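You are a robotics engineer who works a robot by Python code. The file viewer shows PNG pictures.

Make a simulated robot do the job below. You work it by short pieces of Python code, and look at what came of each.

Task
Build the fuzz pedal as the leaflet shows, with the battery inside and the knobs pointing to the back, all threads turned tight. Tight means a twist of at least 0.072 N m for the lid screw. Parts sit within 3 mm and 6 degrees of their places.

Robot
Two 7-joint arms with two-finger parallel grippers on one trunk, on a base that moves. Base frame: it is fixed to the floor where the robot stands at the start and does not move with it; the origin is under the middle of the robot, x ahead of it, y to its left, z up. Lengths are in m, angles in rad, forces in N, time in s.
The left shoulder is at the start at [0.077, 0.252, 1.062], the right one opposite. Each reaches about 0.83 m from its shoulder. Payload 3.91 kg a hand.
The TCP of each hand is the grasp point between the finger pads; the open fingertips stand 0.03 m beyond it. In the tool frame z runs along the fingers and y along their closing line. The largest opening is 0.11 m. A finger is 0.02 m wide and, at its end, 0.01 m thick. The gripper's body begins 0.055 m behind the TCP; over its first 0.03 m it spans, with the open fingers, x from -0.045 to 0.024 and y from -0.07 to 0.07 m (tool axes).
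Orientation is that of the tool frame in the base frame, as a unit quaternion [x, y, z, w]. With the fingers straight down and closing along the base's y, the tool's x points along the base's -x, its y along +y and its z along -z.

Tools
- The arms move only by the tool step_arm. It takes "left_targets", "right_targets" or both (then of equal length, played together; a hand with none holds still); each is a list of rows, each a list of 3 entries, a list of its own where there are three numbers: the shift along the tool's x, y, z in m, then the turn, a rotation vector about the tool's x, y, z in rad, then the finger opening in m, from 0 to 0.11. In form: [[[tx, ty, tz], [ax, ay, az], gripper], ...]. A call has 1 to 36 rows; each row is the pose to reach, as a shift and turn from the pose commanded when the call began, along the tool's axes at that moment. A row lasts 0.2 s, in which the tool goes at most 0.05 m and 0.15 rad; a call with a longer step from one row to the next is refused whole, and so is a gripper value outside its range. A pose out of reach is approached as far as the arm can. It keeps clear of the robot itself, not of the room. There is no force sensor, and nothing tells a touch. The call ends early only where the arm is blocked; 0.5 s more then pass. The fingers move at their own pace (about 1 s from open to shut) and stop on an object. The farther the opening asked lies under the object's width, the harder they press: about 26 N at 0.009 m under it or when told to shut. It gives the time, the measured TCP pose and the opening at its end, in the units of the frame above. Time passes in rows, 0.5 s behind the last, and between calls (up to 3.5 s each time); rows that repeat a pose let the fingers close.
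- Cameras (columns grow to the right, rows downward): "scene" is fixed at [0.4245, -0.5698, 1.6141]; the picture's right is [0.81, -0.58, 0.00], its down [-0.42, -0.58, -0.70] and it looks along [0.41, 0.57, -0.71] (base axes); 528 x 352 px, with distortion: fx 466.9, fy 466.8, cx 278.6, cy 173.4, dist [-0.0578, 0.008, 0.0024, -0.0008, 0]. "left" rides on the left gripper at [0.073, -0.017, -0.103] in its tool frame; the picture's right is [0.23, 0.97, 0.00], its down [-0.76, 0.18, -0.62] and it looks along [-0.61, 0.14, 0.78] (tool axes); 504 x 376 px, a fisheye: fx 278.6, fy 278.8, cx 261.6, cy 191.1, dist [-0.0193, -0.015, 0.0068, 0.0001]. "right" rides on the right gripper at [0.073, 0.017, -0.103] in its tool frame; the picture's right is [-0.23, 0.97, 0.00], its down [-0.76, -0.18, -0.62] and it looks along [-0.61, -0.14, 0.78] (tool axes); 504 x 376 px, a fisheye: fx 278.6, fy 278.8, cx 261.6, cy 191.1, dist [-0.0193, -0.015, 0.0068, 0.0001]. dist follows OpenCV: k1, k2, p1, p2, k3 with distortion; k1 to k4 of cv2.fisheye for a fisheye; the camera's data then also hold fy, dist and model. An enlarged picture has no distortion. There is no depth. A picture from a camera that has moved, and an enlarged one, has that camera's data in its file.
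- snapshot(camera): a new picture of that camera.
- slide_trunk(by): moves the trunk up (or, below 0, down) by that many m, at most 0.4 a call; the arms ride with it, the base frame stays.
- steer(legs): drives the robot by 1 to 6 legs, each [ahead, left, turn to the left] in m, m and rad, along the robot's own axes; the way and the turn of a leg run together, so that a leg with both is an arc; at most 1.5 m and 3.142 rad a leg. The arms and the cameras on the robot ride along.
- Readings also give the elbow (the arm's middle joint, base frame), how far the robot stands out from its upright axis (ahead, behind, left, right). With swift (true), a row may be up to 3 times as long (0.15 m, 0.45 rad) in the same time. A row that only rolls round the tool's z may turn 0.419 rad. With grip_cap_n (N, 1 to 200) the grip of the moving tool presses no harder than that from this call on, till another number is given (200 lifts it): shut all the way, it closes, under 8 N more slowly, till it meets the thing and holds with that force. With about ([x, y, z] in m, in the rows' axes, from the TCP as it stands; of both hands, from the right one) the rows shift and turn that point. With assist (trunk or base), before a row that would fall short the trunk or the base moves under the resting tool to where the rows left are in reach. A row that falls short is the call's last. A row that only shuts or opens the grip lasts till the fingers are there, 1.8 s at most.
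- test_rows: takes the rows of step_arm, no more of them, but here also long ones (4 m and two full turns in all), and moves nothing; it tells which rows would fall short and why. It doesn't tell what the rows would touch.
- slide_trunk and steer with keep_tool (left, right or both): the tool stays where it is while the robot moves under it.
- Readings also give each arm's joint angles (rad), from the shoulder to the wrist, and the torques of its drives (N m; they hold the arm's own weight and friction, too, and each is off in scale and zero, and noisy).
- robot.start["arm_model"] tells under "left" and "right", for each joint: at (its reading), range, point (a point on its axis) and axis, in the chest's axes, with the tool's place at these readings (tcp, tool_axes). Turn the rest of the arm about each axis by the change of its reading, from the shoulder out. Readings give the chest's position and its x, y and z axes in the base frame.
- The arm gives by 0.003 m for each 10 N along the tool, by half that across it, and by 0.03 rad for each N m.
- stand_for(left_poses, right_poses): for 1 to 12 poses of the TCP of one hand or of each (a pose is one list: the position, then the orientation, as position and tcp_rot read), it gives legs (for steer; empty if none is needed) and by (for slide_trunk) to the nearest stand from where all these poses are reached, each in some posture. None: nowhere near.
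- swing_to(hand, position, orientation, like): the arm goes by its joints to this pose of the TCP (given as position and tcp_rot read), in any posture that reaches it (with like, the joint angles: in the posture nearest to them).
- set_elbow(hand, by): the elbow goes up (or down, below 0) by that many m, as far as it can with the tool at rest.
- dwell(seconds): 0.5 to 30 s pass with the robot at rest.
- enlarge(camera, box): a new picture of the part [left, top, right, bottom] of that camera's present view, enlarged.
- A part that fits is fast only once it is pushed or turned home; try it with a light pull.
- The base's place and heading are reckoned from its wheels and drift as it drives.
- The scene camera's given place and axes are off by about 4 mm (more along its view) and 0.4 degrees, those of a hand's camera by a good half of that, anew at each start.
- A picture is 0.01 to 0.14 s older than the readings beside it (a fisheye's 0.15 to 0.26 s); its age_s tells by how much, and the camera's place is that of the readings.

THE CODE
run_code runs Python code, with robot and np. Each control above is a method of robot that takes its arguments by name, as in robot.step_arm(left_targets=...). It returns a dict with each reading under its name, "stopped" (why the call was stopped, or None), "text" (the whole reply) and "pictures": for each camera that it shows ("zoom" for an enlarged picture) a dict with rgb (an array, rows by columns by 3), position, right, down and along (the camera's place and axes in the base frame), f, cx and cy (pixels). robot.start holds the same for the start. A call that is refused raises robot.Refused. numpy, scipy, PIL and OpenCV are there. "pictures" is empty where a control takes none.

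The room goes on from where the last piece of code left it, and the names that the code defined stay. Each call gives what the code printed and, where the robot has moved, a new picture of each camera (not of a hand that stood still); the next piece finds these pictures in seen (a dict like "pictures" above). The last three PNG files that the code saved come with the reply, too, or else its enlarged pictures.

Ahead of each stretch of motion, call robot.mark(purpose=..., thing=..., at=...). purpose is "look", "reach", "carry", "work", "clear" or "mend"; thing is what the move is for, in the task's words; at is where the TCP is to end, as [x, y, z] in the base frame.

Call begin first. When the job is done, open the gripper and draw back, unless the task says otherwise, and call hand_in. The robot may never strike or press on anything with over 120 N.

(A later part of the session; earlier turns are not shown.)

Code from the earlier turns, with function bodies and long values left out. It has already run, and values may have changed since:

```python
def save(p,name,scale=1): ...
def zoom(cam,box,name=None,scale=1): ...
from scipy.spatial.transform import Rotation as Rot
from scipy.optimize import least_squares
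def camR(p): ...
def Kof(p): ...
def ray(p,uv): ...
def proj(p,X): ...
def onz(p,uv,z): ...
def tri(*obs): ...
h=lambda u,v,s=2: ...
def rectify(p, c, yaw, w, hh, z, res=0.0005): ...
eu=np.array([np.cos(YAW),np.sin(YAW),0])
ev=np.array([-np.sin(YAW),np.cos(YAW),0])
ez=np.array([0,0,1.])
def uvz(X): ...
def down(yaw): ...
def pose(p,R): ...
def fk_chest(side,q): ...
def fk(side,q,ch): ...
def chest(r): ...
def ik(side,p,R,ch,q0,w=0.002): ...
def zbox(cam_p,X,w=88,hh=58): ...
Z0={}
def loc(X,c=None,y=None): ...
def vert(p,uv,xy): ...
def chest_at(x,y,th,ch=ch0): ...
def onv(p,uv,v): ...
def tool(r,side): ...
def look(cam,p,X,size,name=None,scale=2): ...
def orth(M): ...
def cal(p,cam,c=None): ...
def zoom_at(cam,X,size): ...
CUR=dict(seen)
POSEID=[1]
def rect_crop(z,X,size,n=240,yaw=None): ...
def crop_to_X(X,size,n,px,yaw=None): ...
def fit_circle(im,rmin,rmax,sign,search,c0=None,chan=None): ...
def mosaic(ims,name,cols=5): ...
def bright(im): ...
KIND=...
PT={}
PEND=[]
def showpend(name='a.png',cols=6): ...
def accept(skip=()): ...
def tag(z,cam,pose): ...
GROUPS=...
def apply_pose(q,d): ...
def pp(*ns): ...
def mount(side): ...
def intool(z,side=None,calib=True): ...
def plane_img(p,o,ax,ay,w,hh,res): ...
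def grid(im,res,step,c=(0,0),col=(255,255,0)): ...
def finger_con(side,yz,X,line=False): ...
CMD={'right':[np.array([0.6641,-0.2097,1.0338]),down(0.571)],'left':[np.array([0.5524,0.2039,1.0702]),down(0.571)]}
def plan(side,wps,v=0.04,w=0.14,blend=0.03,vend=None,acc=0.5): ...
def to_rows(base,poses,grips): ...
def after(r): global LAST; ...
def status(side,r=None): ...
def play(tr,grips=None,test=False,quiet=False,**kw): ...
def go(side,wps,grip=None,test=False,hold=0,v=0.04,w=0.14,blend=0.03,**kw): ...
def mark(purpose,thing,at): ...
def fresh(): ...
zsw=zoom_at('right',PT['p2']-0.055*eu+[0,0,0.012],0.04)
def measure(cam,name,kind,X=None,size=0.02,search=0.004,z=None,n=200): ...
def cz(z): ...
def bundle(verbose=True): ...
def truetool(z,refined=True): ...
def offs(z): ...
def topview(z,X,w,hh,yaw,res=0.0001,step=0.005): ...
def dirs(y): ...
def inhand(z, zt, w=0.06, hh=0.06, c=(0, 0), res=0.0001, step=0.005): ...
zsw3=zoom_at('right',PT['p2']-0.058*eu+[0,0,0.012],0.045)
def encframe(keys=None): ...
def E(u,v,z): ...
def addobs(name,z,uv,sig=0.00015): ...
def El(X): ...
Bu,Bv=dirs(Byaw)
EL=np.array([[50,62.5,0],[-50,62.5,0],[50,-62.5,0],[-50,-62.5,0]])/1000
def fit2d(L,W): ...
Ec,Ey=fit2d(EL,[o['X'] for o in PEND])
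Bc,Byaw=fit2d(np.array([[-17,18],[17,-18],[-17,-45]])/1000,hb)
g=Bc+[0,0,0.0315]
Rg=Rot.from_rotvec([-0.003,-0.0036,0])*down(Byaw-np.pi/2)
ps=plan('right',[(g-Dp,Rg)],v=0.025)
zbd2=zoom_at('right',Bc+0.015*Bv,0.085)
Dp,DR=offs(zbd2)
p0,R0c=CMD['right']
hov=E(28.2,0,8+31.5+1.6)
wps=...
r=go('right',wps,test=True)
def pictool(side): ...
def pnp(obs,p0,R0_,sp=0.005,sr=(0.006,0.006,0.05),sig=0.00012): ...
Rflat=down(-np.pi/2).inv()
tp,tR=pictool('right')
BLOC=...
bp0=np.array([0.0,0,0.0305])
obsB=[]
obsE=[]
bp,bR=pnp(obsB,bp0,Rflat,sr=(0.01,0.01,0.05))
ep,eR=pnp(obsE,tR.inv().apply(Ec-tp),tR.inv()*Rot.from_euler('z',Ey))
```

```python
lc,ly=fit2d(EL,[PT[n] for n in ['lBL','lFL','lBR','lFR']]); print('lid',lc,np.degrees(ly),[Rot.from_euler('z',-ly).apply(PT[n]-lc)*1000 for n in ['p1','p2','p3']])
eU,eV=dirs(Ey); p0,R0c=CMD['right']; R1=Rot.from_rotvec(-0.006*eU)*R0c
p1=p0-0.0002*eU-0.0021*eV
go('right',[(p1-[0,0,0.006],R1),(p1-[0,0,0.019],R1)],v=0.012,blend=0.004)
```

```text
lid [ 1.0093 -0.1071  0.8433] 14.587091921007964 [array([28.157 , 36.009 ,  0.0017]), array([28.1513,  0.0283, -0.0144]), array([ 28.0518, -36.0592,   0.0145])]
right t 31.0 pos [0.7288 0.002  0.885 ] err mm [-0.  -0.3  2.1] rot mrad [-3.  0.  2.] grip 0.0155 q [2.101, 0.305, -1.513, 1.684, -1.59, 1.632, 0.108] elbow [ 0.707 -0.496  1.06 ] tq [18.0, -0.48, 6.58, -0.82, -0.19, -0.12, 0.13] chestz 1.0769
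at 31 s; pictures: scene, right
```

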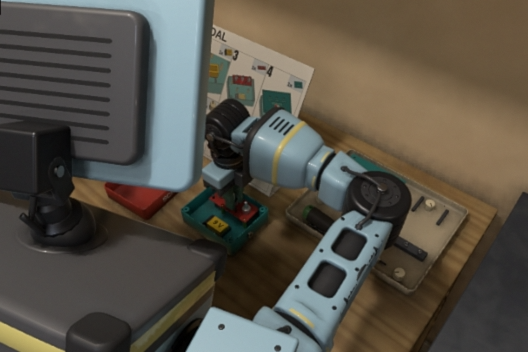

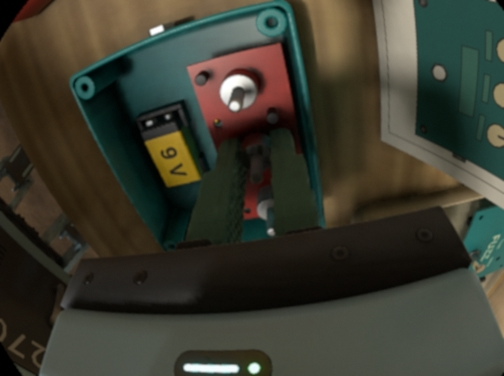

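```python
fresh(); tp,tR=pictool('right')
obsE=[]
for i,n in enumerate(GROUPS[0]):
    if n=='bBR': continue
    o=measure('right',n,'bossO',X=E(*(EL[i]*1000)),size=0.024,search=0.003); obsE.append((EL[i],o['z'],o['uv']))
for n in ['hFL','hFR']: measure('right',n,'bh',X=tp+tR.apply(bp+bR.apply(BLOC[n])),size=0.012,search=0.001)
showpend(cols=5); PEND.clear()
ep,eR=pnp(obsE,tR.inv().apply(Ec-tp),tR.inv()*Rot.from_euler('z',Ey))
print('board in enc',eR.inv().apply(bp-ep)*1000,(eR.inv()*bR).as_rotvec()*1000,'tcp in enc',eR.inv().apply(-ep)*1000)
zs7=zoom_at('scene',E(28,-25,-8),0.06); save(zs7,'b.png',2)
```

```text
pnp res mm [0.44 0.57 0.36] dx [ 0.7 -2.7  1.7  5.5 -2.1 10. ] sd [0.1 0.1 0.3 5.9 2.  1. ]
board in enc [29.8179 -0.284  -6.0303] [-1.361  -2.6683  7.9672] tcp in enc [29.8518 -1.1122 23.6039]
at 31 s; pictures: a.png, b.png
```

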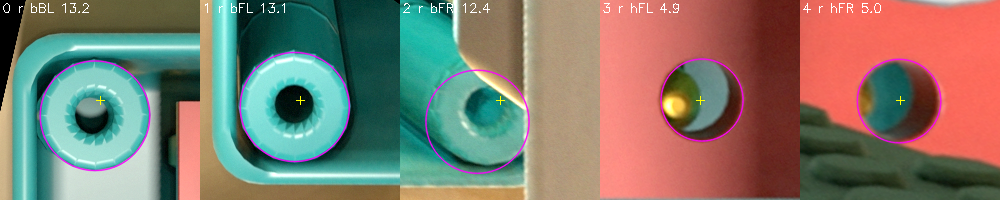

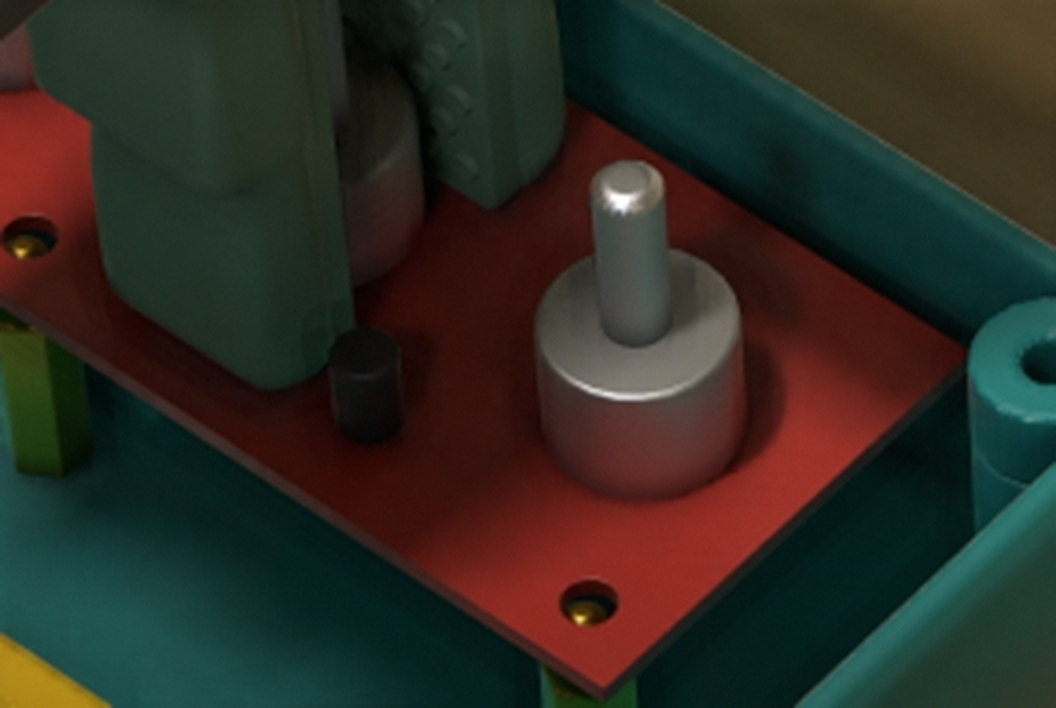

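```python
ep,eR=pnp(obsE[:2],tR.inv().apply(Ec-tp),tR.inv()*Rot.from_euler('z',Ey),sr=(0.004,0.004,0.05))
print('board in enc',eR.inv().apply(bp-ep)*1000,(eR.inv()*bR).as_rotvec()*1000)
ims=[];ZZ={}
for n in ['hFL','hFR']:
    X=tp+tR.apply(bp+bR.apply(BLOC[n]))
    for cam in ['right','scene']:
        z=zoom_at(cam,X,0.012); ZZ[n,cam]=z; ims.append(grid(bright(rect_crop(z,X,0.010,300,Ey)),0.01/300,0.001)); o,d=ray(cal(z,cam),proj(cal(z,cam),X)); print(n,cam,'per depth (right,down)',(d@eV)/-d[2],(d@eU)/-d[2])
mosaic(ims,'a.png',4)
```

```text
pnp res mm [0. 0.] dx [ 0.6 -1.8  1.3 -0.  -0.1  0.3] sd [0.1 0.2 0.4 4.  4.  1.7]
board in enc [28.9276 -0.5222 -6.6058] [-3.4065  2.7602 -1.8199]
hFL right per depth (right,down) -0.4156126235824135 -0.2770440853000294
hFL scene per depth (right,down) 0.6555502626999449 0.5648824750257693
hFR right per depth (right,down) -0.8970363800369477 -0.2785130269386055
hFR scene per depth (right,down) 0.5726881080498538 0.5648707716594348
at 31 s; pictures: a.png
```

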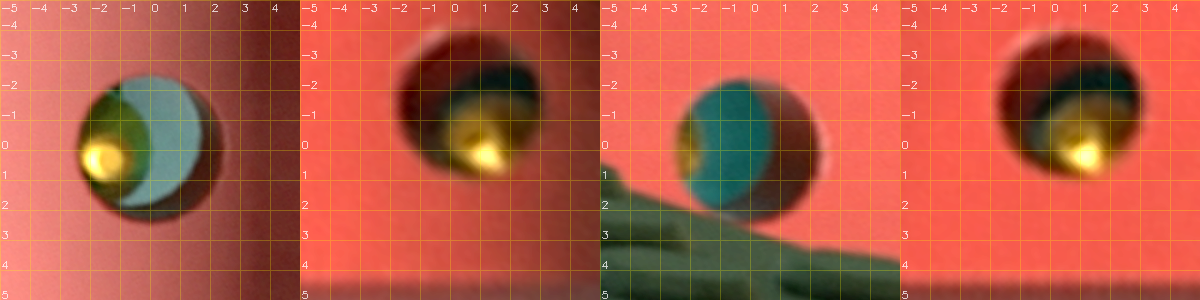

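```python
p0,R0c=CMD['right']; p1=p0-0.0006*eU+0.0005*eV
ps=[(p1-[0,0,d],R0c) for d in [0.0003,0.002,0.0045,0.007,0.0095,0.0112]]
r=play({'right':ps})
```

```text
right t 32.4 pos [0.7283 0.0027 0.8795] err mm [0.2 0.1 7.8] rot mrad [-1. -4. -1.] grip 0.0155 q [2.091, 0.304, -1.518, 1.684, -1.602, 1.623, 0.106] elbow [ 0.706 -0.498  1.053] tq [12.85, -0.18, 3.74, -1.18, -0.19, -0.66, 0.09] chestz 1.0771
at 32 s; pictures: scene, right
```

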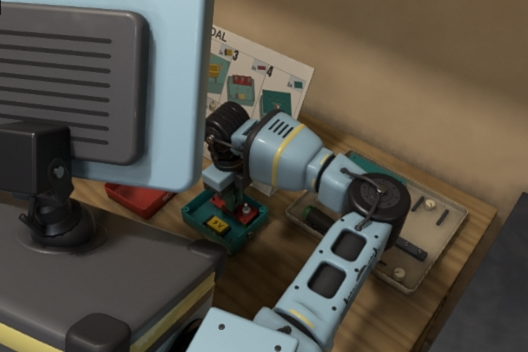

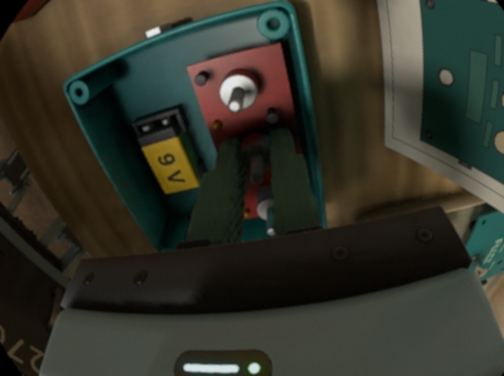

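```python
fresh(); tp,tR=pictool('right')
def enc_in_hand(keys=('bBL','bFL'),kind='bossO',side='right',dz=0,sr=(0.004,0.004,0.05)):
    tp,tR=pictool(side); ob=[]
    for n in keys:
        i=GROUPS[0].index(n); L=EL[i]+[0,0,dz]; o=measure(side,n,kind,X=E(*(L*1000)),size=0.024,search=0.004); ob.append((L,o['z'],o['uv']))
    return pnp(ob,tR.inv().apply(Ec-tp),tR.inv()*Rot.from_euler('z',Ey),sr=sr)
ep,eR=enc_in_hand(); showpend(); PEND.clear()
print('board in enc',eR.inv().apply(bp-ep)*1000,(eR.inv()*bR).as_rotvec()*1000)
zs7=zoom_at('scene',E(28,-15,-12),0.07); save(zs7,'b.png',2)
```

```text
pnp res mm [0. 0.] dx [-0.9 -0.7 -1.6  0.   0.1 -1.2] sd [0.1 0.2 0.4 4.  4.  1.7]
board in enc [ 28.0778  -0.2926 -13.678 ] [ 0.0113 -3.2373 -2.8236]
at 32 s; pictures: a.png, b.png
```

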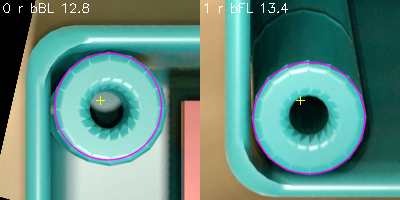

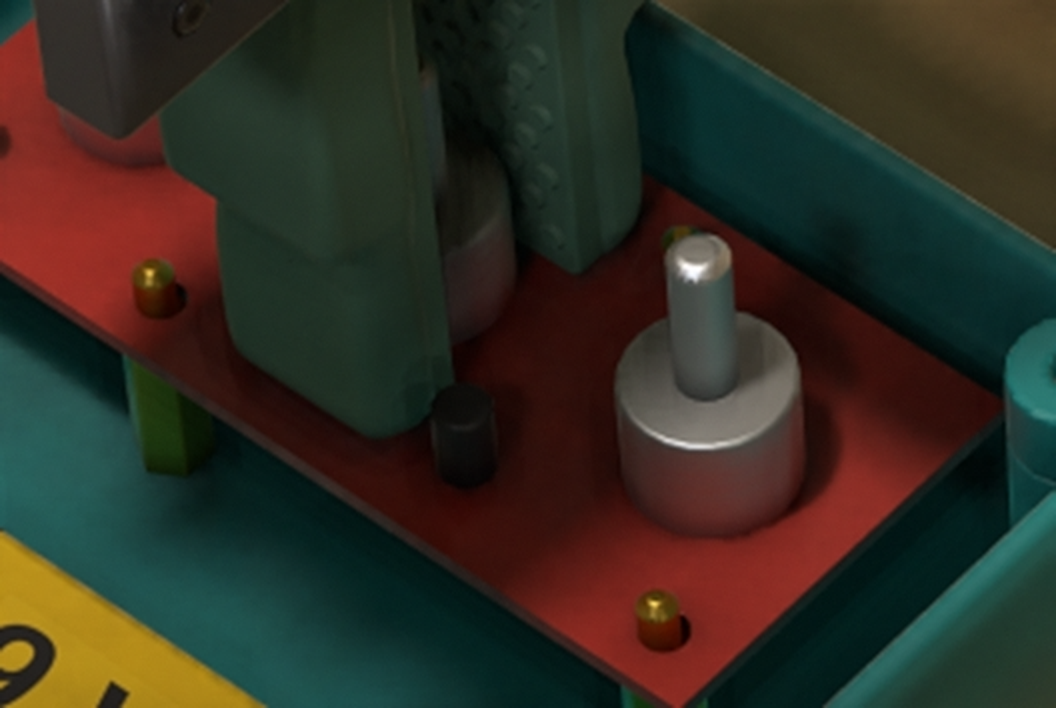

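```python
Lc,Ly=lc,ly; Lu,Lv=dirs(Ly)
def sideview(z,X,w,hh,res=0.0001,step=0.005):
    q=cz(z); d=np.array(X)-q['position']; d[2]=0; d/=np.linalg.norm(d); rt=np.cross(d,ez)
    return grid(bright(plane_img(q,X,rt,-ez,w,hh,res)),res,step)
sw=Lc-0.03*Lu
save(np.hstack([topview(zsw,sw+[0,0,0.0025],0.04,0.04,Ly),topview(zsw3,sw+[0,0,0.0025],0.04,0.04,Ly),topview(Z0['sw'],sw+[0,0,0.0025],0.04,0.04,Ly)]),'a.png')
save(np.hstack([sideview(z,sw+[0,0,0.01],0.04,0.05) for z in [zsw,zsw3,Z0['sw']]]),'b.png')
```

```text
at 32 s; pictures: a.png, b.png
```

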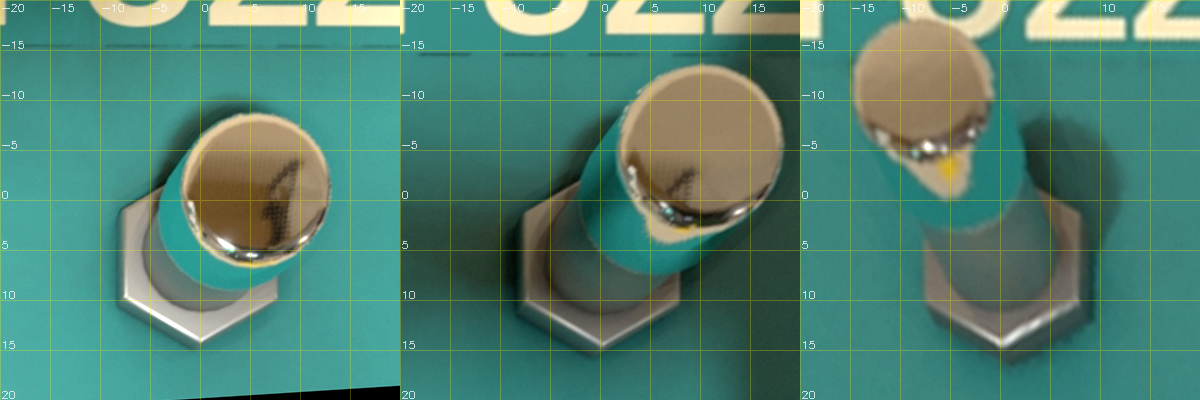

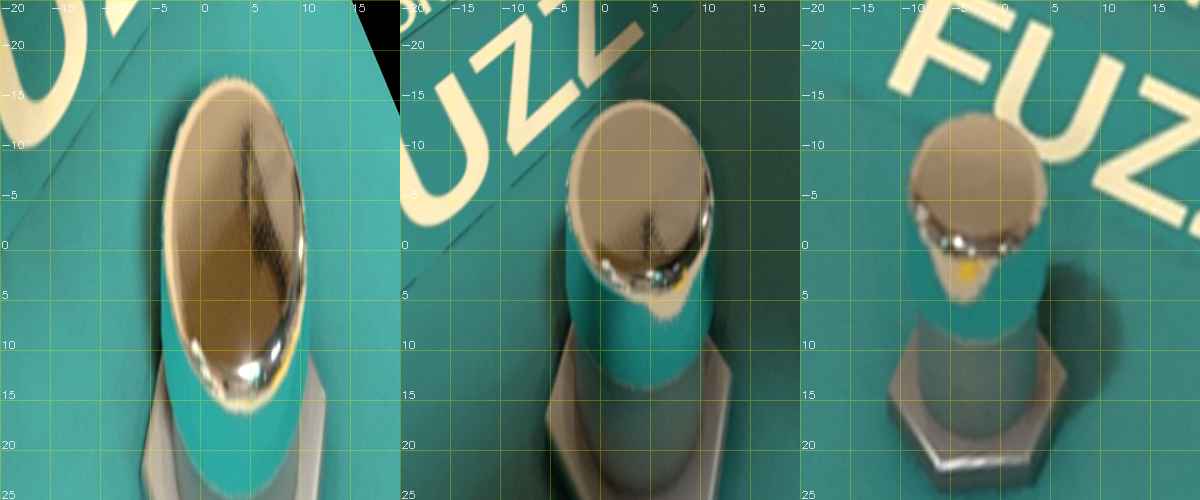

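```python
p0,R0c=CMD['right']
mark('clear','circuit board',p0+[0,0,0.06])
p1=p0+[0,0,0.0055]
r=play({'right':[(p1,R0c),(p1,R0c)]},{'right':[0.0,0.026]},quiet=True)
sw=Lc-0.0351*Lu
hov=sw+[0,0,0.07]
mark('reach','lid',sw+[0,0,0.033])
wps=[(p1+[0,0,0.065],R0c),(0.76*eu-0.33*ev+[0,0,0.955],down(Ly-np.pi/2)),(hov+[0,0,0.025],down(Ly-np.pi/2)),(hov,down(Ly-np.pi/2))]
r=go('right',wps,test=True)
if 'every row' in r['text']: go('right',wps)
```

```text
12 rows; every row is in reach
right t 36.0 pos [ 0.9761 -0.116   0.9128] err mm [ 0.8 -0.  -0.5] rot mrad [ 2.  3. -4.] grip 0.0255 q [2.161, 0.606, -1.484, 1.222, -1.583, 1.672, -0.635] elbow [ 0.703 -0.595  1.074] tq [21.64, 0.02, 6.47, -0.42, 0.09, -0.22, 0.19] chestz 1.0718
at 36 s; pictures: scene, right
```

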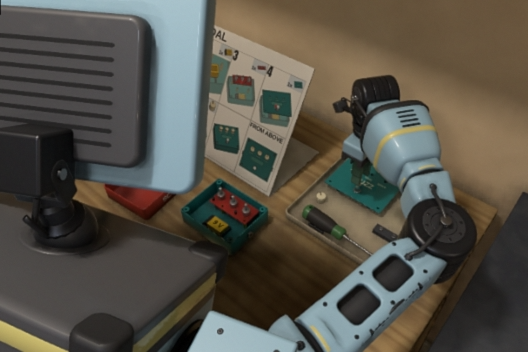

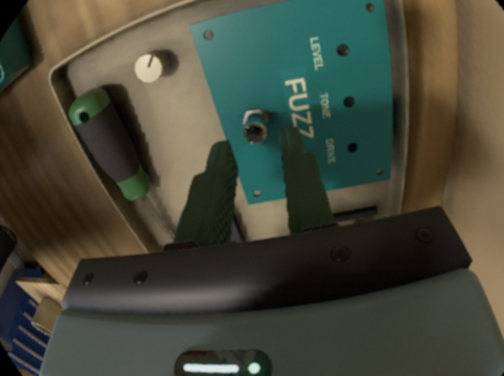

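```python
fresh()
ZE3=tag(zoom('scene',[178,172,278,258]),'scene',POSEID[0]); save(ZE3,'b.png',2)
for n,L in zip(GROUPS[0],EL): measure('scene',n,'boss',z=ZE3,X=E(*(L*1000)))
Ec,Ey=fit2d(EL,[o['X'] for o in PEND]); print(Ec,np.degrees(Ey))
for n,L in [('hFL',(11.2,18,-14.5)),('pb',(28.2,36,-1.2)),('pb',(28.2,0,-1.2)),('pb',(28.2,-36,-1.2))]:
    if n=='pb': o=measure('scene',n,'potb',z=ZE3,X=E(*L),size=0.026,search=0.002); print(El(o['X']))
k0=len(PEND)
for n in ['lFL','lFR','lBR','lBL']: measure('right',n,'lh')
for n in ['p1','p2','p3']: measure('right',n,'ph')
showpend(cols=7)
zlid=zoom_at('right',sw+[0,0,0.012],0.04); save(topview(zlid,sw+[0,0,0.0025],0.04,0.04,Ly),'c.png')
```

```text
[ 0.7015 -0.0032  0.8608] 15.443894743431187
[27.9901 36.1477 -1.2   ]
[28.1526  0.115  -1.2   ]
[ 28.2176 -35.8525  -1.2   ]
at 36 s; pictures: b.png, a.png, c.png
```

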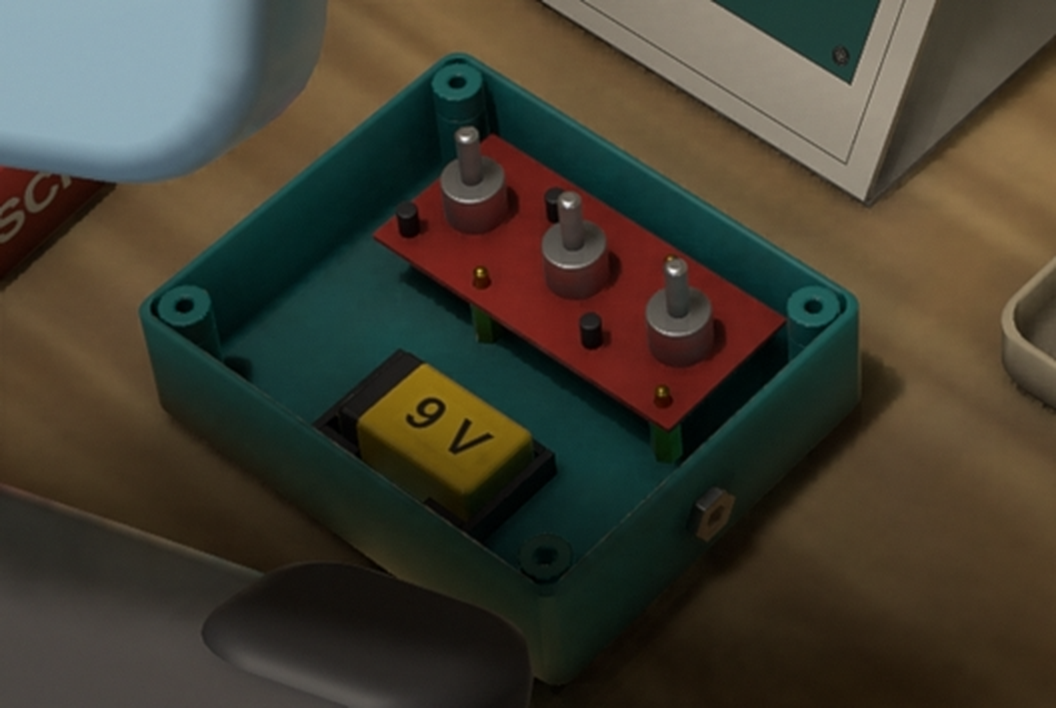

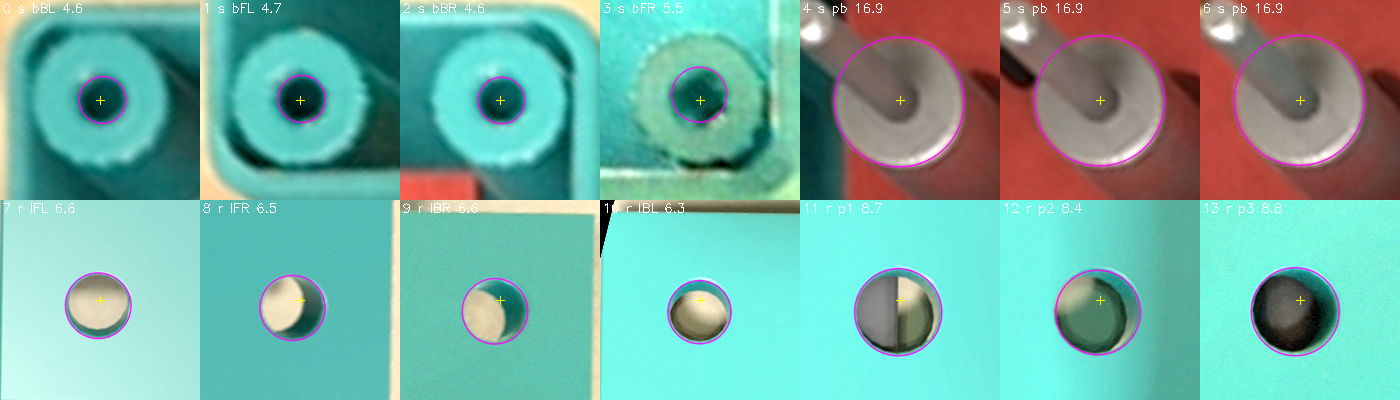

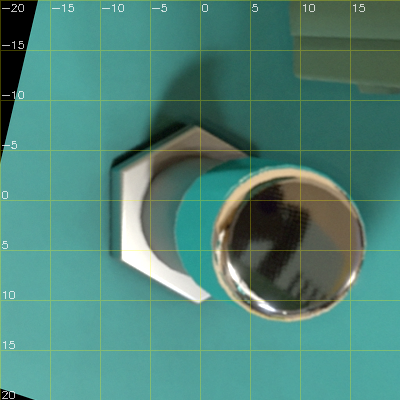

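```python
accept(skip=range(7)); SD=bundle(False); Dp,DR=offs(zlid)
Lc,Ly=fit2d(EL,[PT[n] for n in ['lBL','lFL','lBR','lFR']]); Lu,Lv=dirs(Ly); sw=Lc-0.0351*Lu; print(Lc,np.degrees(Ly))
g=sw+[0,0,0.034]
Rg=Rot.from_rotvec(-DR.as_rotvec()*[1,1,0.5])*down(Ly-np.pi/2)
ps=plan('right',[(g-Dp,Rg)],v=0.02)
r=play({'right':ps+[ps[-1]]*2},{'right':[0.026]*(len(ps)+1)+[0.0]})
```

```text
true     [ 1.3 -0.1 -0.8] [ 4.3  3.3 -0.6]
  picture  [ 0.5 -0.1 -1.6] [ 3.4  2.7 -1.6]
  reading  [ 0.8 -0.  -0.5] [ 2.4  3.2 -3.6]
  fk       [ 1.2 -0.8 -0.7] [ 2.5  1.3 -3.1]
[ 1.0091 -0.1071  0.8432] 14.585080765362639
right t 37.7 pos [ 0.9742 -0.1161  0.8787] err mm [ 0.4 -0.3  0.7] rot mrad [ 2. -3. -4.] grip 0.0128 q [2.107, 0.609, -1.501, 1.241, -1.616, 1.614, -0.621] elbow [ 0.702 -0.597  1.057] tq [21.8, -0.26, 6.7, -0.76, 0.11, -0.11, 0.11] chestz 1.0718
at 38 s; pictures: scene, right
```

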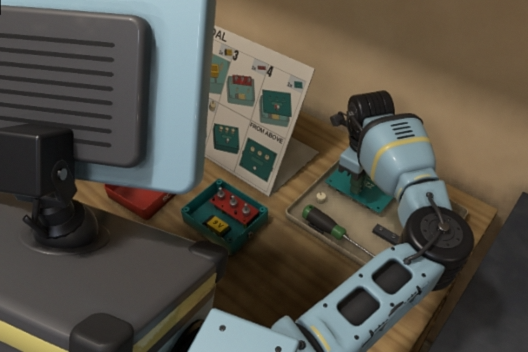

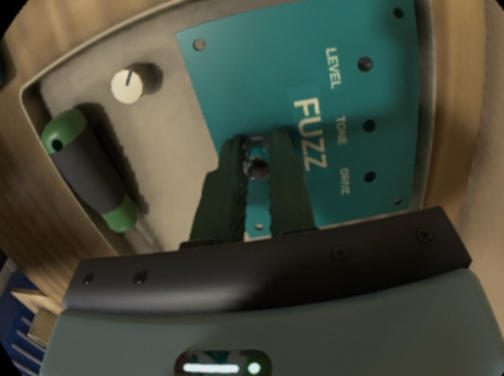

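```python
fresh()
LLOC={'lBL':EL[0],'lFL':EL[1],'lBR':EL[2],'lFR':EL[3],'p1':np.array([0.0281,0.036,0]),'p2':np.array([0.0281,0,0]),'p3':np.array([0.0281,-0.036,0])}
def lid_in_hand(lp,lR,keys=None,search=0.004):
    tp,tR=pictool('right'); ob=[]
    for n in keys or LLOC:
        o=measure('right',n,'ph' if n[0]=='p' else 'lh',X=tp+tR.apply(lp+lR.apply(LLOC[n])),size=0.024,search=search)
        if o: ob.append((LLOC[n],o['z'],o['uv']))
    return pnp(ob,lp,lR,sr=(0.1,0.1,0.1))
lp,lR=lid_in_hand(np.array([0,0.0351,0.034]),Rflat); PEND.clear(); print(lp*1000,(lR*Rflat.inv()).as_rotvec()*1000)
lp_rest,lR_rest=lp,lR
p0,R0c=CMD['right']
mark('carry','lid',E(-35,0,37))
go('right',[(p0+[0,0,0.035],R0c)],v=0.015)
```

```text
pnp res mm [0.1  0.1  0.12 0.06 0.06 0.15 0.06] dx [-1.2  0.6 -0.8  3.3  0.5 -1.1] sd [0.1 0.1 0.1 2.5 1.9 0.9]
[-1.1795 35.6765 33.1942] [ 3.3015  0.5225 -1.0802]
right t 39.0 pos [ 0.9743 -0.1157  0.9131] err mm [0.5 0.1 0.1] rot mrad [ 1. -1. -4.] grip 0.0128 q [2.159, 0.604, -1.478, 1.232, -1.592, 1.677, -0.625] elbow [ 0.701 -0.599  1.071] tq [22.92, 0.06, 7.16, -0.8, 0.03, -0.11, 0.07] chestz 1.0718
at 39 s; pictures: scene, right, 197_zoom.png, 198_zoom.png, 199_zoom.png
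```

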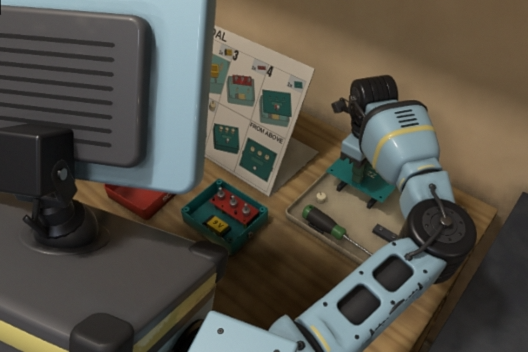

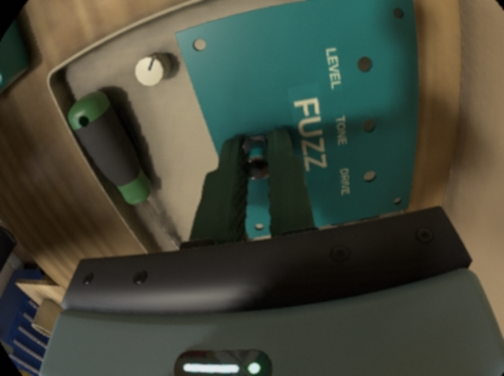

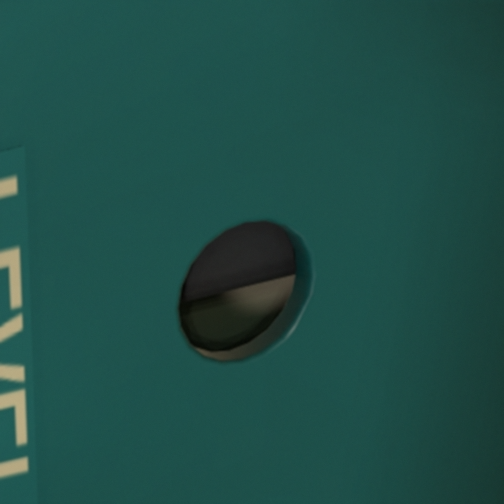

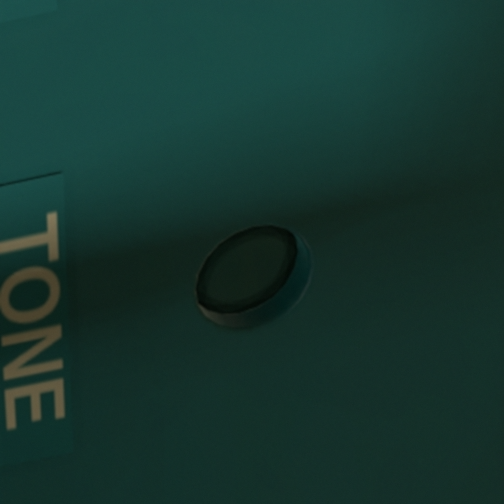

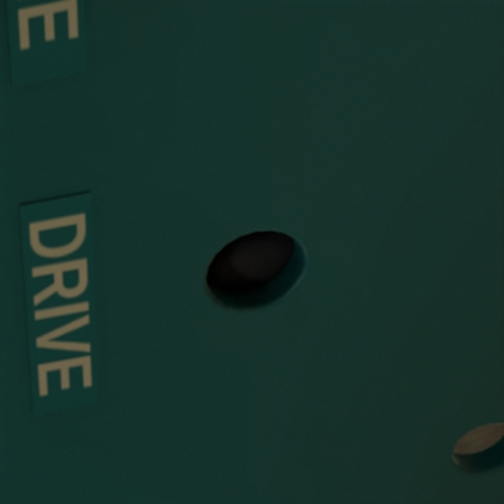

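```python
fresh(); lp,lR=lid_in_hand(lp,lR,search=0.006); showpend(cols=7); PEND.clear(); print(lp*1000,(lR*Rflat.inv()).as_rotvec()*1000)
```

```text
pnp res mm [0.09 0.06 0.07 0.02 0.08 0.16 0.07] dx [ 0.  -0.1 -0.  -1.2 -0.3 -0.8] sd [0.1 0.1 0.1 2.5 1.9 0.9]
[-1.1453 35.6159 33.1935] [ 2.1184  0.1873 -1.8856]
at 39 s; pictures: a.png
```

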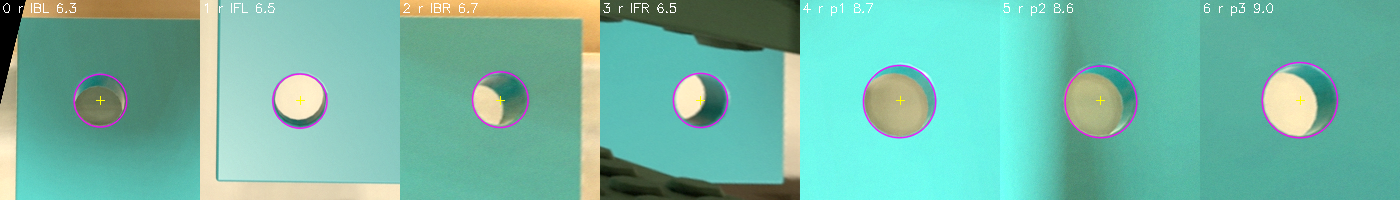

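```python
def tool_for(objp,objR,hp,hR):
    R=objR*hR.inv(); return objp-R.apply(hp),R
tpos,tRot=tool_for(E(0,0,23),Rot.from_euler('z',Ey),lp,lR)
tpos=tpos-np.array([0.0005,0.0008,0.001]); tRot=Rot.from_rotvec([-0.004,0,0])*tRot
p0,R0c=CMD['right']
wps=[(p0+[0,0,0.025]-0.02*eu,R0c),(0.675*eu-0.345*ev+[0,0,0.95],tRot),(tpos+[0,0,0.03],tRot),(tpos,tRot)]
r=go('right',wps,test=True)
if 'every row' in r['text']: go('right',wps,v=0.035)
```

```text
14 rows; every row is in reach
right t 42.5 pos [ 0.6672 -0.0123  0.916 ] err mm [ 1.  -0.   0.1] rot mrad [ 1.  2. -1.] grip 0.0128 q [2.162, 0.278, -1.485, 1.855, -1.513, 1.656, 0.314] elbow [ 0.703 -0.487  1.078] tq [18.29, -0.78, 7.29, -1.62, 0.04, -0.12, 0.02] chestz 1.0781
at 42 s; pictures: scene, right
```

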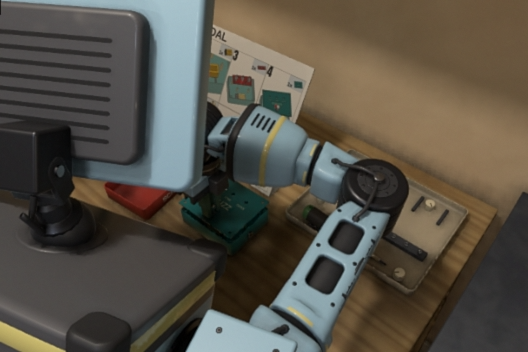

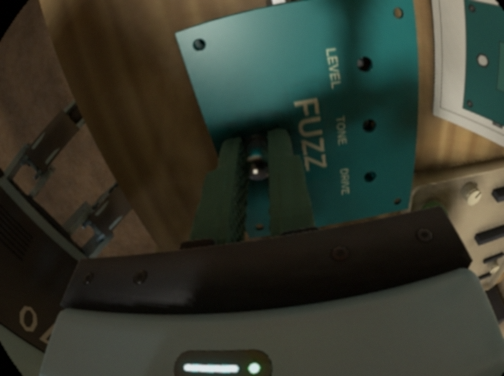

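```python
fresh(); lp,lR=lid_in_hand(lp,lR); print(lp*1000,(lR*Rflat.inv()).as_rotvec()*1000); PEND.clear()
tp,tR=pictool('right'); eU,eV=dirs(Ey)
print('lid in enc by picture pose',El(tp+tR.apply(lp)),(Rot.from_euler('z',-Ey)*tR*lR).as_rotvec()*1000)
ims=[]
for cam,ns in [('right',['p1','p2','p3','lFL']),('scene',['p2','p3','lFR','lBR']),('left',['p1','lFL','lBL','lFR'])]:
    for n in ns:
        X=tp+tR.apply(lp+lR.apply(LLOC[n])); z=zoom_at(cam,X,0.018); ZZ[n,cam]=z
        ims.append(grid(bright(rect_crop(z,X,0.016,280,Ey)),0.016/280,0.002)); o,d=ray(cal(z,cam),proj(cal(z,cam),X)); print(n,cam,'per depth (right,down)',round((d@eV)/-d[2],3),round((d@eU)/-d[2],3))
mosaic(ims,'a.png',4)
```

```text
pnp res mm [0.2  0.07 0.11 0.09 0.16 0.18 0.09] dx [ 0.   0.   0.   1.3 -1.1 -0.2] sd [0.1 0.1 0.1 2.5 1.9 0.9]
[-1.0991 35.622  33.2245] [ 3.4566 -0.9251 -2.0922]
lid in enc by picture pose [ 0.4213 -0.8085 22.8839] [-4.1785  4.006   1.5173]
p1 right per depth (right,down) -0.28 0.329
p2 right per depth (right,down) -0.546 0.329
p3 right per depth (right,down) -0.813 0.33
lFL right per depth (right,down) -0.086 -0.248
p2 scene per depth (right,down) 0.657 0.614
p3 scene per depth (right,down) 0.608 0.614
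lFR scene per depth (right,down) 0.571 0.507
lBR scene per depth (right,down) 0.571 0.645
p1 left per depth (right,down) -0.58 0.627
lFL left per depth (right,down) -0.488 0.356
lBL left per depth (right,down) -0.487 0.702
lFR left per depth (right,down) -0.924 0.357
at 42 s; pictures: a.png
```

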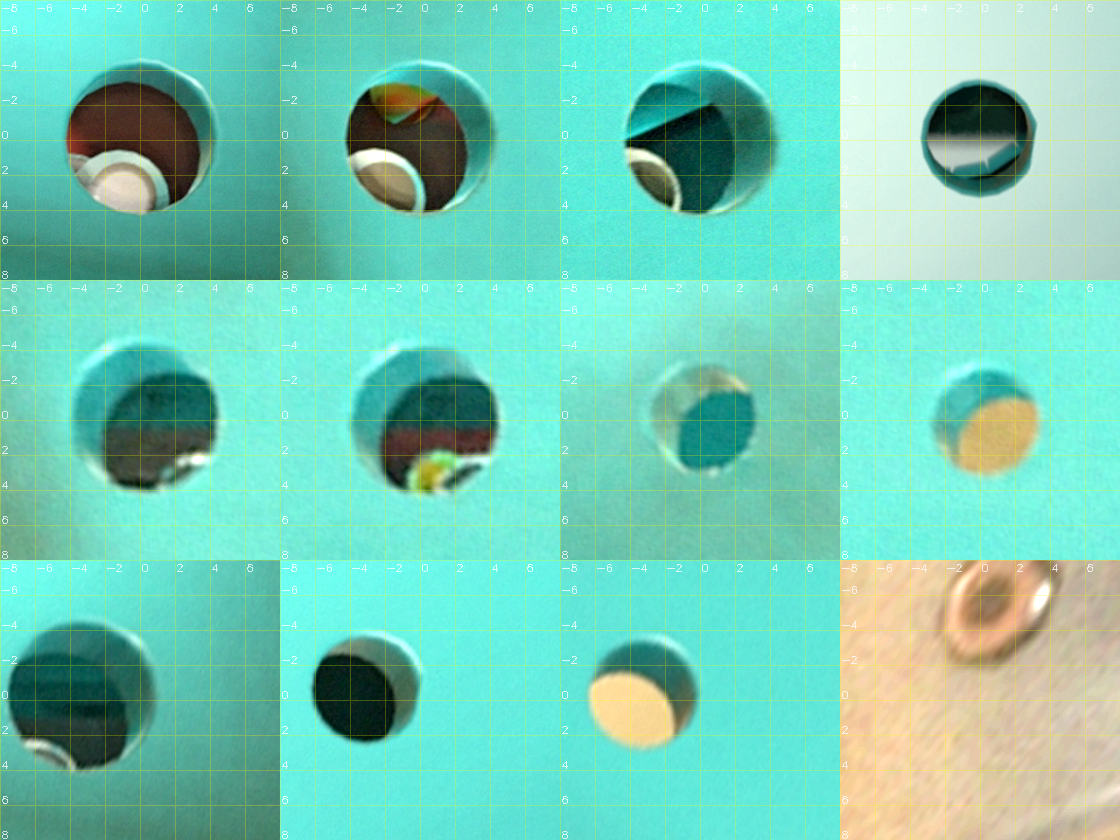

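```python
p0,R0c=CMD['right']; p1=p0-0.0017*eU-0.0001*eV
ps=[(p1-[0,0,d],R0c) for d in [0.0,0.002,0.006,0.011,0.0145,0.0162]]
r=play({'right':ps})
```

```text
right t 44.0 pos [ 0.6663 -0.0113  0.8995] err mm [ 1.7  1.5 -0.2] rot mrad [ 1.  2. -1.] grip 0.0128 q [2.135, 0.278, -1.508, 1.866, -1.546, 1.634, 0.323] elbow [ 0.706 -0.487  1.07 ] tq [18.34, 0.18, 7.24, -0.78, -0.02, -0.14, 0.1] chestz 1.0781
at 44 s; pictures: scene, right
```

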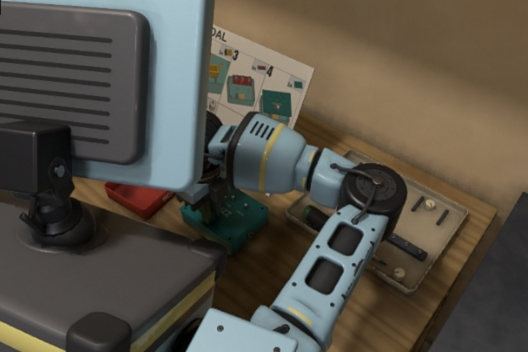

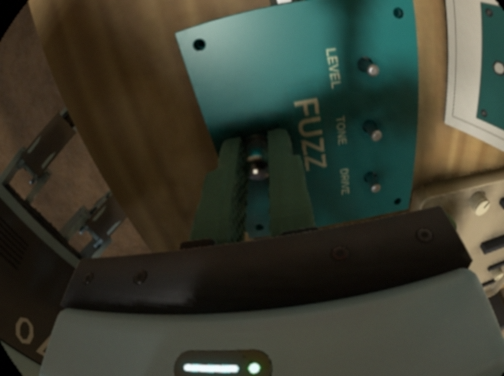

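```python
def holeviews(lst,size=0.012,n=280):
    tp,tR=pictool('right'); ims=[]
    for cam,ns in lst:
        for nme in ns:
            X=tp+tR.apply(lp+lR.apply(LLOC[nme])); z=zoom_at(cam,X,size*1.15); ZZ[nme,cam]=z
            ims.append(grid(bright(rect_crop(z,X,size,n,Ey)),size/n,0.002)); o,d=ray(cal(z,cam),proj(cal(z,cam),X)); print(nme,cam,'per depth (right,down)',round((d@eV)/-d[2],3),round((d@eU)/-d[2],3))
    mosaic(ims,'a.png',4)
fresh(); holeviews([('right',['lFL','lBL','p1','p3','lFR','lBR']),('scene',['lFR','p3'])])
zs7=zoom_at('scene',E(0,-50,0),0.10); save(zs7,'b.png',1.5)
```

```text
lFL right per depth (right,down) -0.085 -0.248
lBL right per depth (right,down) -0.084 0.489
p1 right per depth (right,down) -0.279 0.328
p3 right per depth (right,down) -0.812 0.329
lFR right per depth (right,down) -1.011 -0.248
lBR right per depth (right,down) -1.008 0.491
lFR scene per depth (right,down) 0.558 0.492
p3 scene per depth (right,down) 0.593 0.597
at 44 s; pictures: a.png, b.png
```

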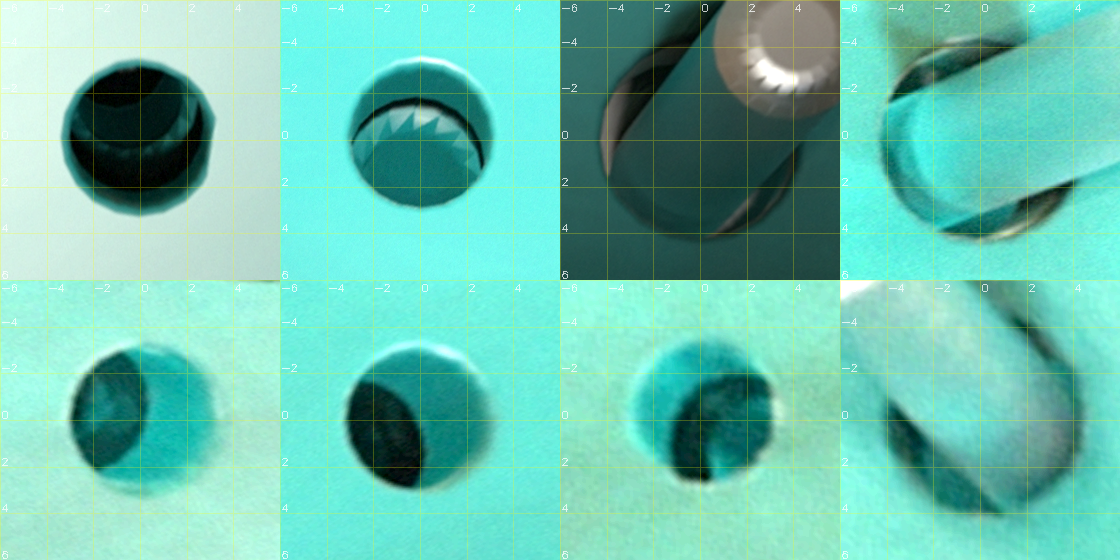

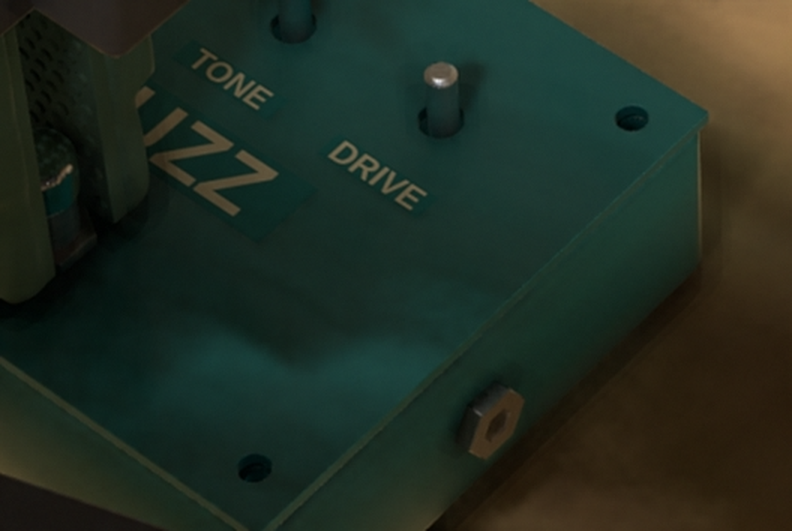

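```python
p0,R0c=CMD['right']; p1=p0+0.0004*eU-0.0002*eV
r=play({'right':[(p1-[0,0,d],R0c) for d in [0.0005,0.002,0.003]]})
```

```text
right t 44.8 pos [ 0.6648 -0.0116  0.898 ] err mm [-0.3  1.3  1.3] rot mrad [ 1. -1. -1.] grip 0.0128 q [2.135, 0.278, -1.51, 1.868, -1.55, 1.634, 0.325] elbow [ 0.706 -0.487  1.07 ] tq [17.16, -1.32, 6.98, -1.31, -0.06, -0.46, 0.09] chestz 1.0781
at 45 s; pictures: scene
```

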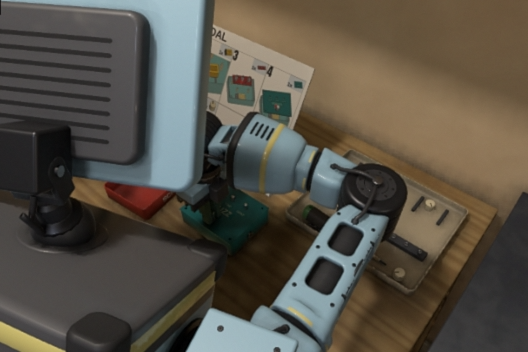

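```python
fresh(); lp,lR=lid_in_hand(lp,lR); print(lp*1000,(lR*Rflat.inv()).as_rotvec()*1000); PEND.clear()
holeviews([('right',['lFL','lBL','p1','p3','lFR','lBR']),('scene',['lFR','lBR'])])
```

```text
pnp res mm [0.16 0.07 0.03 0.14 0.17 0.05 0.15] dx [-0.   0.  -0.1  0.9  1.   1.3] sd [0.1 0.1 0.1 2.5 1.9 0.9]
[-1.1417 35.6437 33.0994] [ 4.3136  0.0599 -0.844 ]
lFL right per depth (right,down) -0.085 -0.243
lBL right per depth (right,down) -0.087 0.496
p1 right per depth (right,down) -0.282 0.334
p3 right per depth (right,down) -0.816 0.334
lFR right per depth (right,down) -1.012 -0.245
lBR right per depth (right,down) -1.014 0.496
lFR scene per depth (right,down) 0.557 0.493
lBR scene per depth (right,down) 0.557 0.627
at 45 s; pictures: a.png
```

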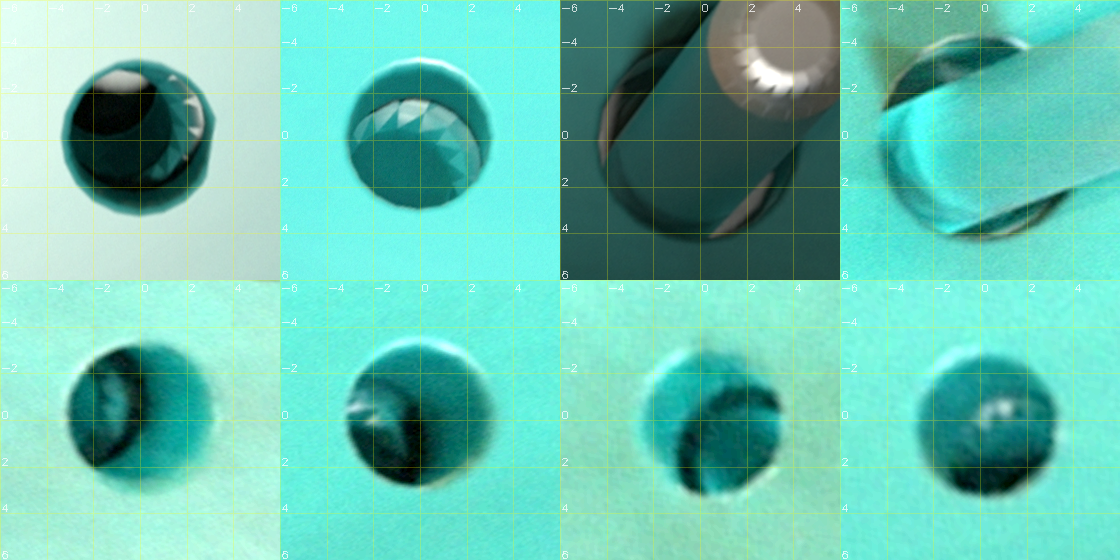

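```python
def fresh():
    CUR.clear()
    for c in ['scene','left','right']: CUR[c]=robot.snapshot(camera=c)['pictures'][c]
pp('t1','t2','t3','s1','s4')
PT['t4']=PT['t3']+(PT['t3']-PT['t1'])/2
d=PT['t1']-PT['t3']; Syaw=np.arctan2(-d[0],d[1]); print(np.degrees(Syaw),np.linalg.norm(d))
p0,R0c=CMD['right']
mark('clear','lid',p0+[0,0,0.04])
p1=p0+[0,0,0.0008]
r=play({'right':[(p1,R0c)]},{'right':[0.021]},quiet=True)
r=play({'right':[(p1,R0c)]},quiet=True) if abs(r['right_grip_width']-0.021)>0.002 else r
print(r['right_grip_width'])
hov=PT['t1']+[0,0,0.05]
mark('reach','lid screw',PT['t1']+[0,0,0.025])
wps=[(p1+[0,0,0.045],R0c),(0.74*eu-0.34*ev+[0,0,0.945],down(Syaw-np.pi/2)),(hov+[0,0,0.035],down(Syaw-np.pi/2)),(hov,down(Syaw-np.pi/2))]
r=go('right',wps,test=True)
if 'every row' in r['text']: go('right',wps)
```

```text
t1 [ 0.9462 -0.2217  0.8398] [0.9 0.5 1.6]
t2 [ 0.9536 -0.2506  0.8398] [0.9 0.6 1.6]
t3 [ 0.9611 -0.2796  0.8398] [0.8 0.8 1.6]
s1 [ 0.9461 -0.2218  0.8384] [0.6 0.6 0.8]
s4 [ 0.9687 -0.309   0.8384] [0.9 0.7 0.8]
14.457753439256344 0.059884496346102295
0.0208
13 rows; every row is in reach
right t 48.4 pos [ 0.9467 -0.2212  0.8884] err mm [ 0.5  0.5 -1.4] rot mrad [ 3. -2. -1.] grip 0.0208 q [2.077, 0.949, -1.461, 1.627, -1.599, 1.639, -0.574] elbow [ 0.66  -0.702  1.059] tq [17.62, 0.5, 6.68, -0.33, 0.01, -0.24, 0.2] chestz 1.0777
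at 48 s; pictures: scene, right
```

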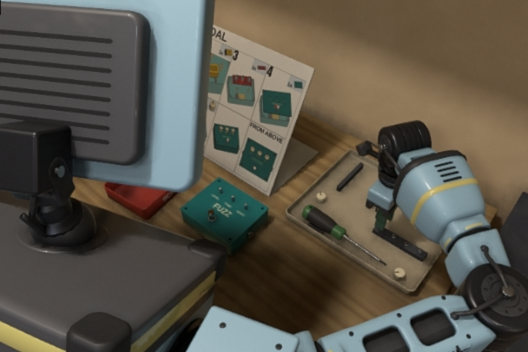

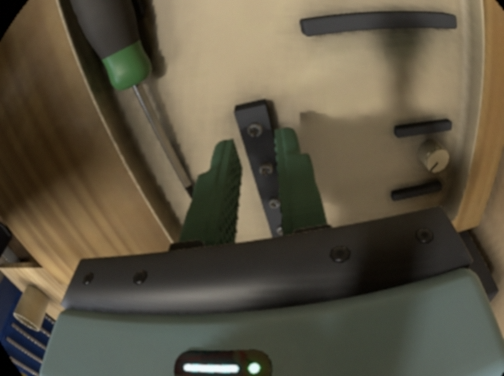

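```python
fresh()
ZE4=tag(zoom('scene',[178,168,278,254]),'scene',POSEID[0]); save(ZE4,'b.png',1.5)
for n in LLOC:
    o=measure('scene',n,'ph' if n[0]=='p' else 'lh',z=ZE4,X=E(*(LLOC[n]*1000+[0,0,3]))); print(n,El(o['X']).round(2))
k0=len(PEND)
for n in ['t1','t2','t3','t4']: measure('right',n,'top',size=0.016,search=0.003)
for n in ['kA','kB','kC']: measure('right',n,'knob',size=0.036)
showpend(cols=7)
zt1=zoom_at('right',PT['t1']-[0,0,0.003],0.03); zt1s=zoom_at('scene',PT['t1']-[0,0,0.003],0.03)
save(np.hstack([bright(zt1['rgb']),sideview(tag(Z0['s1'],'scene',0),PT['t1'],0.0252,0.0252,0.00005,0.002)[:504,:504]]),'c.png')
```

```text
lBL [49.85 62.55  3.  ]
lFL [-50.38  62.45   3.  ]
lBR [ 49.65 -62.52   3.  ]
lFR [-50.37 -62.4    3.  ]
p1 [27.75 35.98  3.  ]
p2 [27.75  0.03  3.  ]
p3 [ 27.65 -36.05   3.  ]
at 48 s; pictures: b.png, a.png, c.png
```

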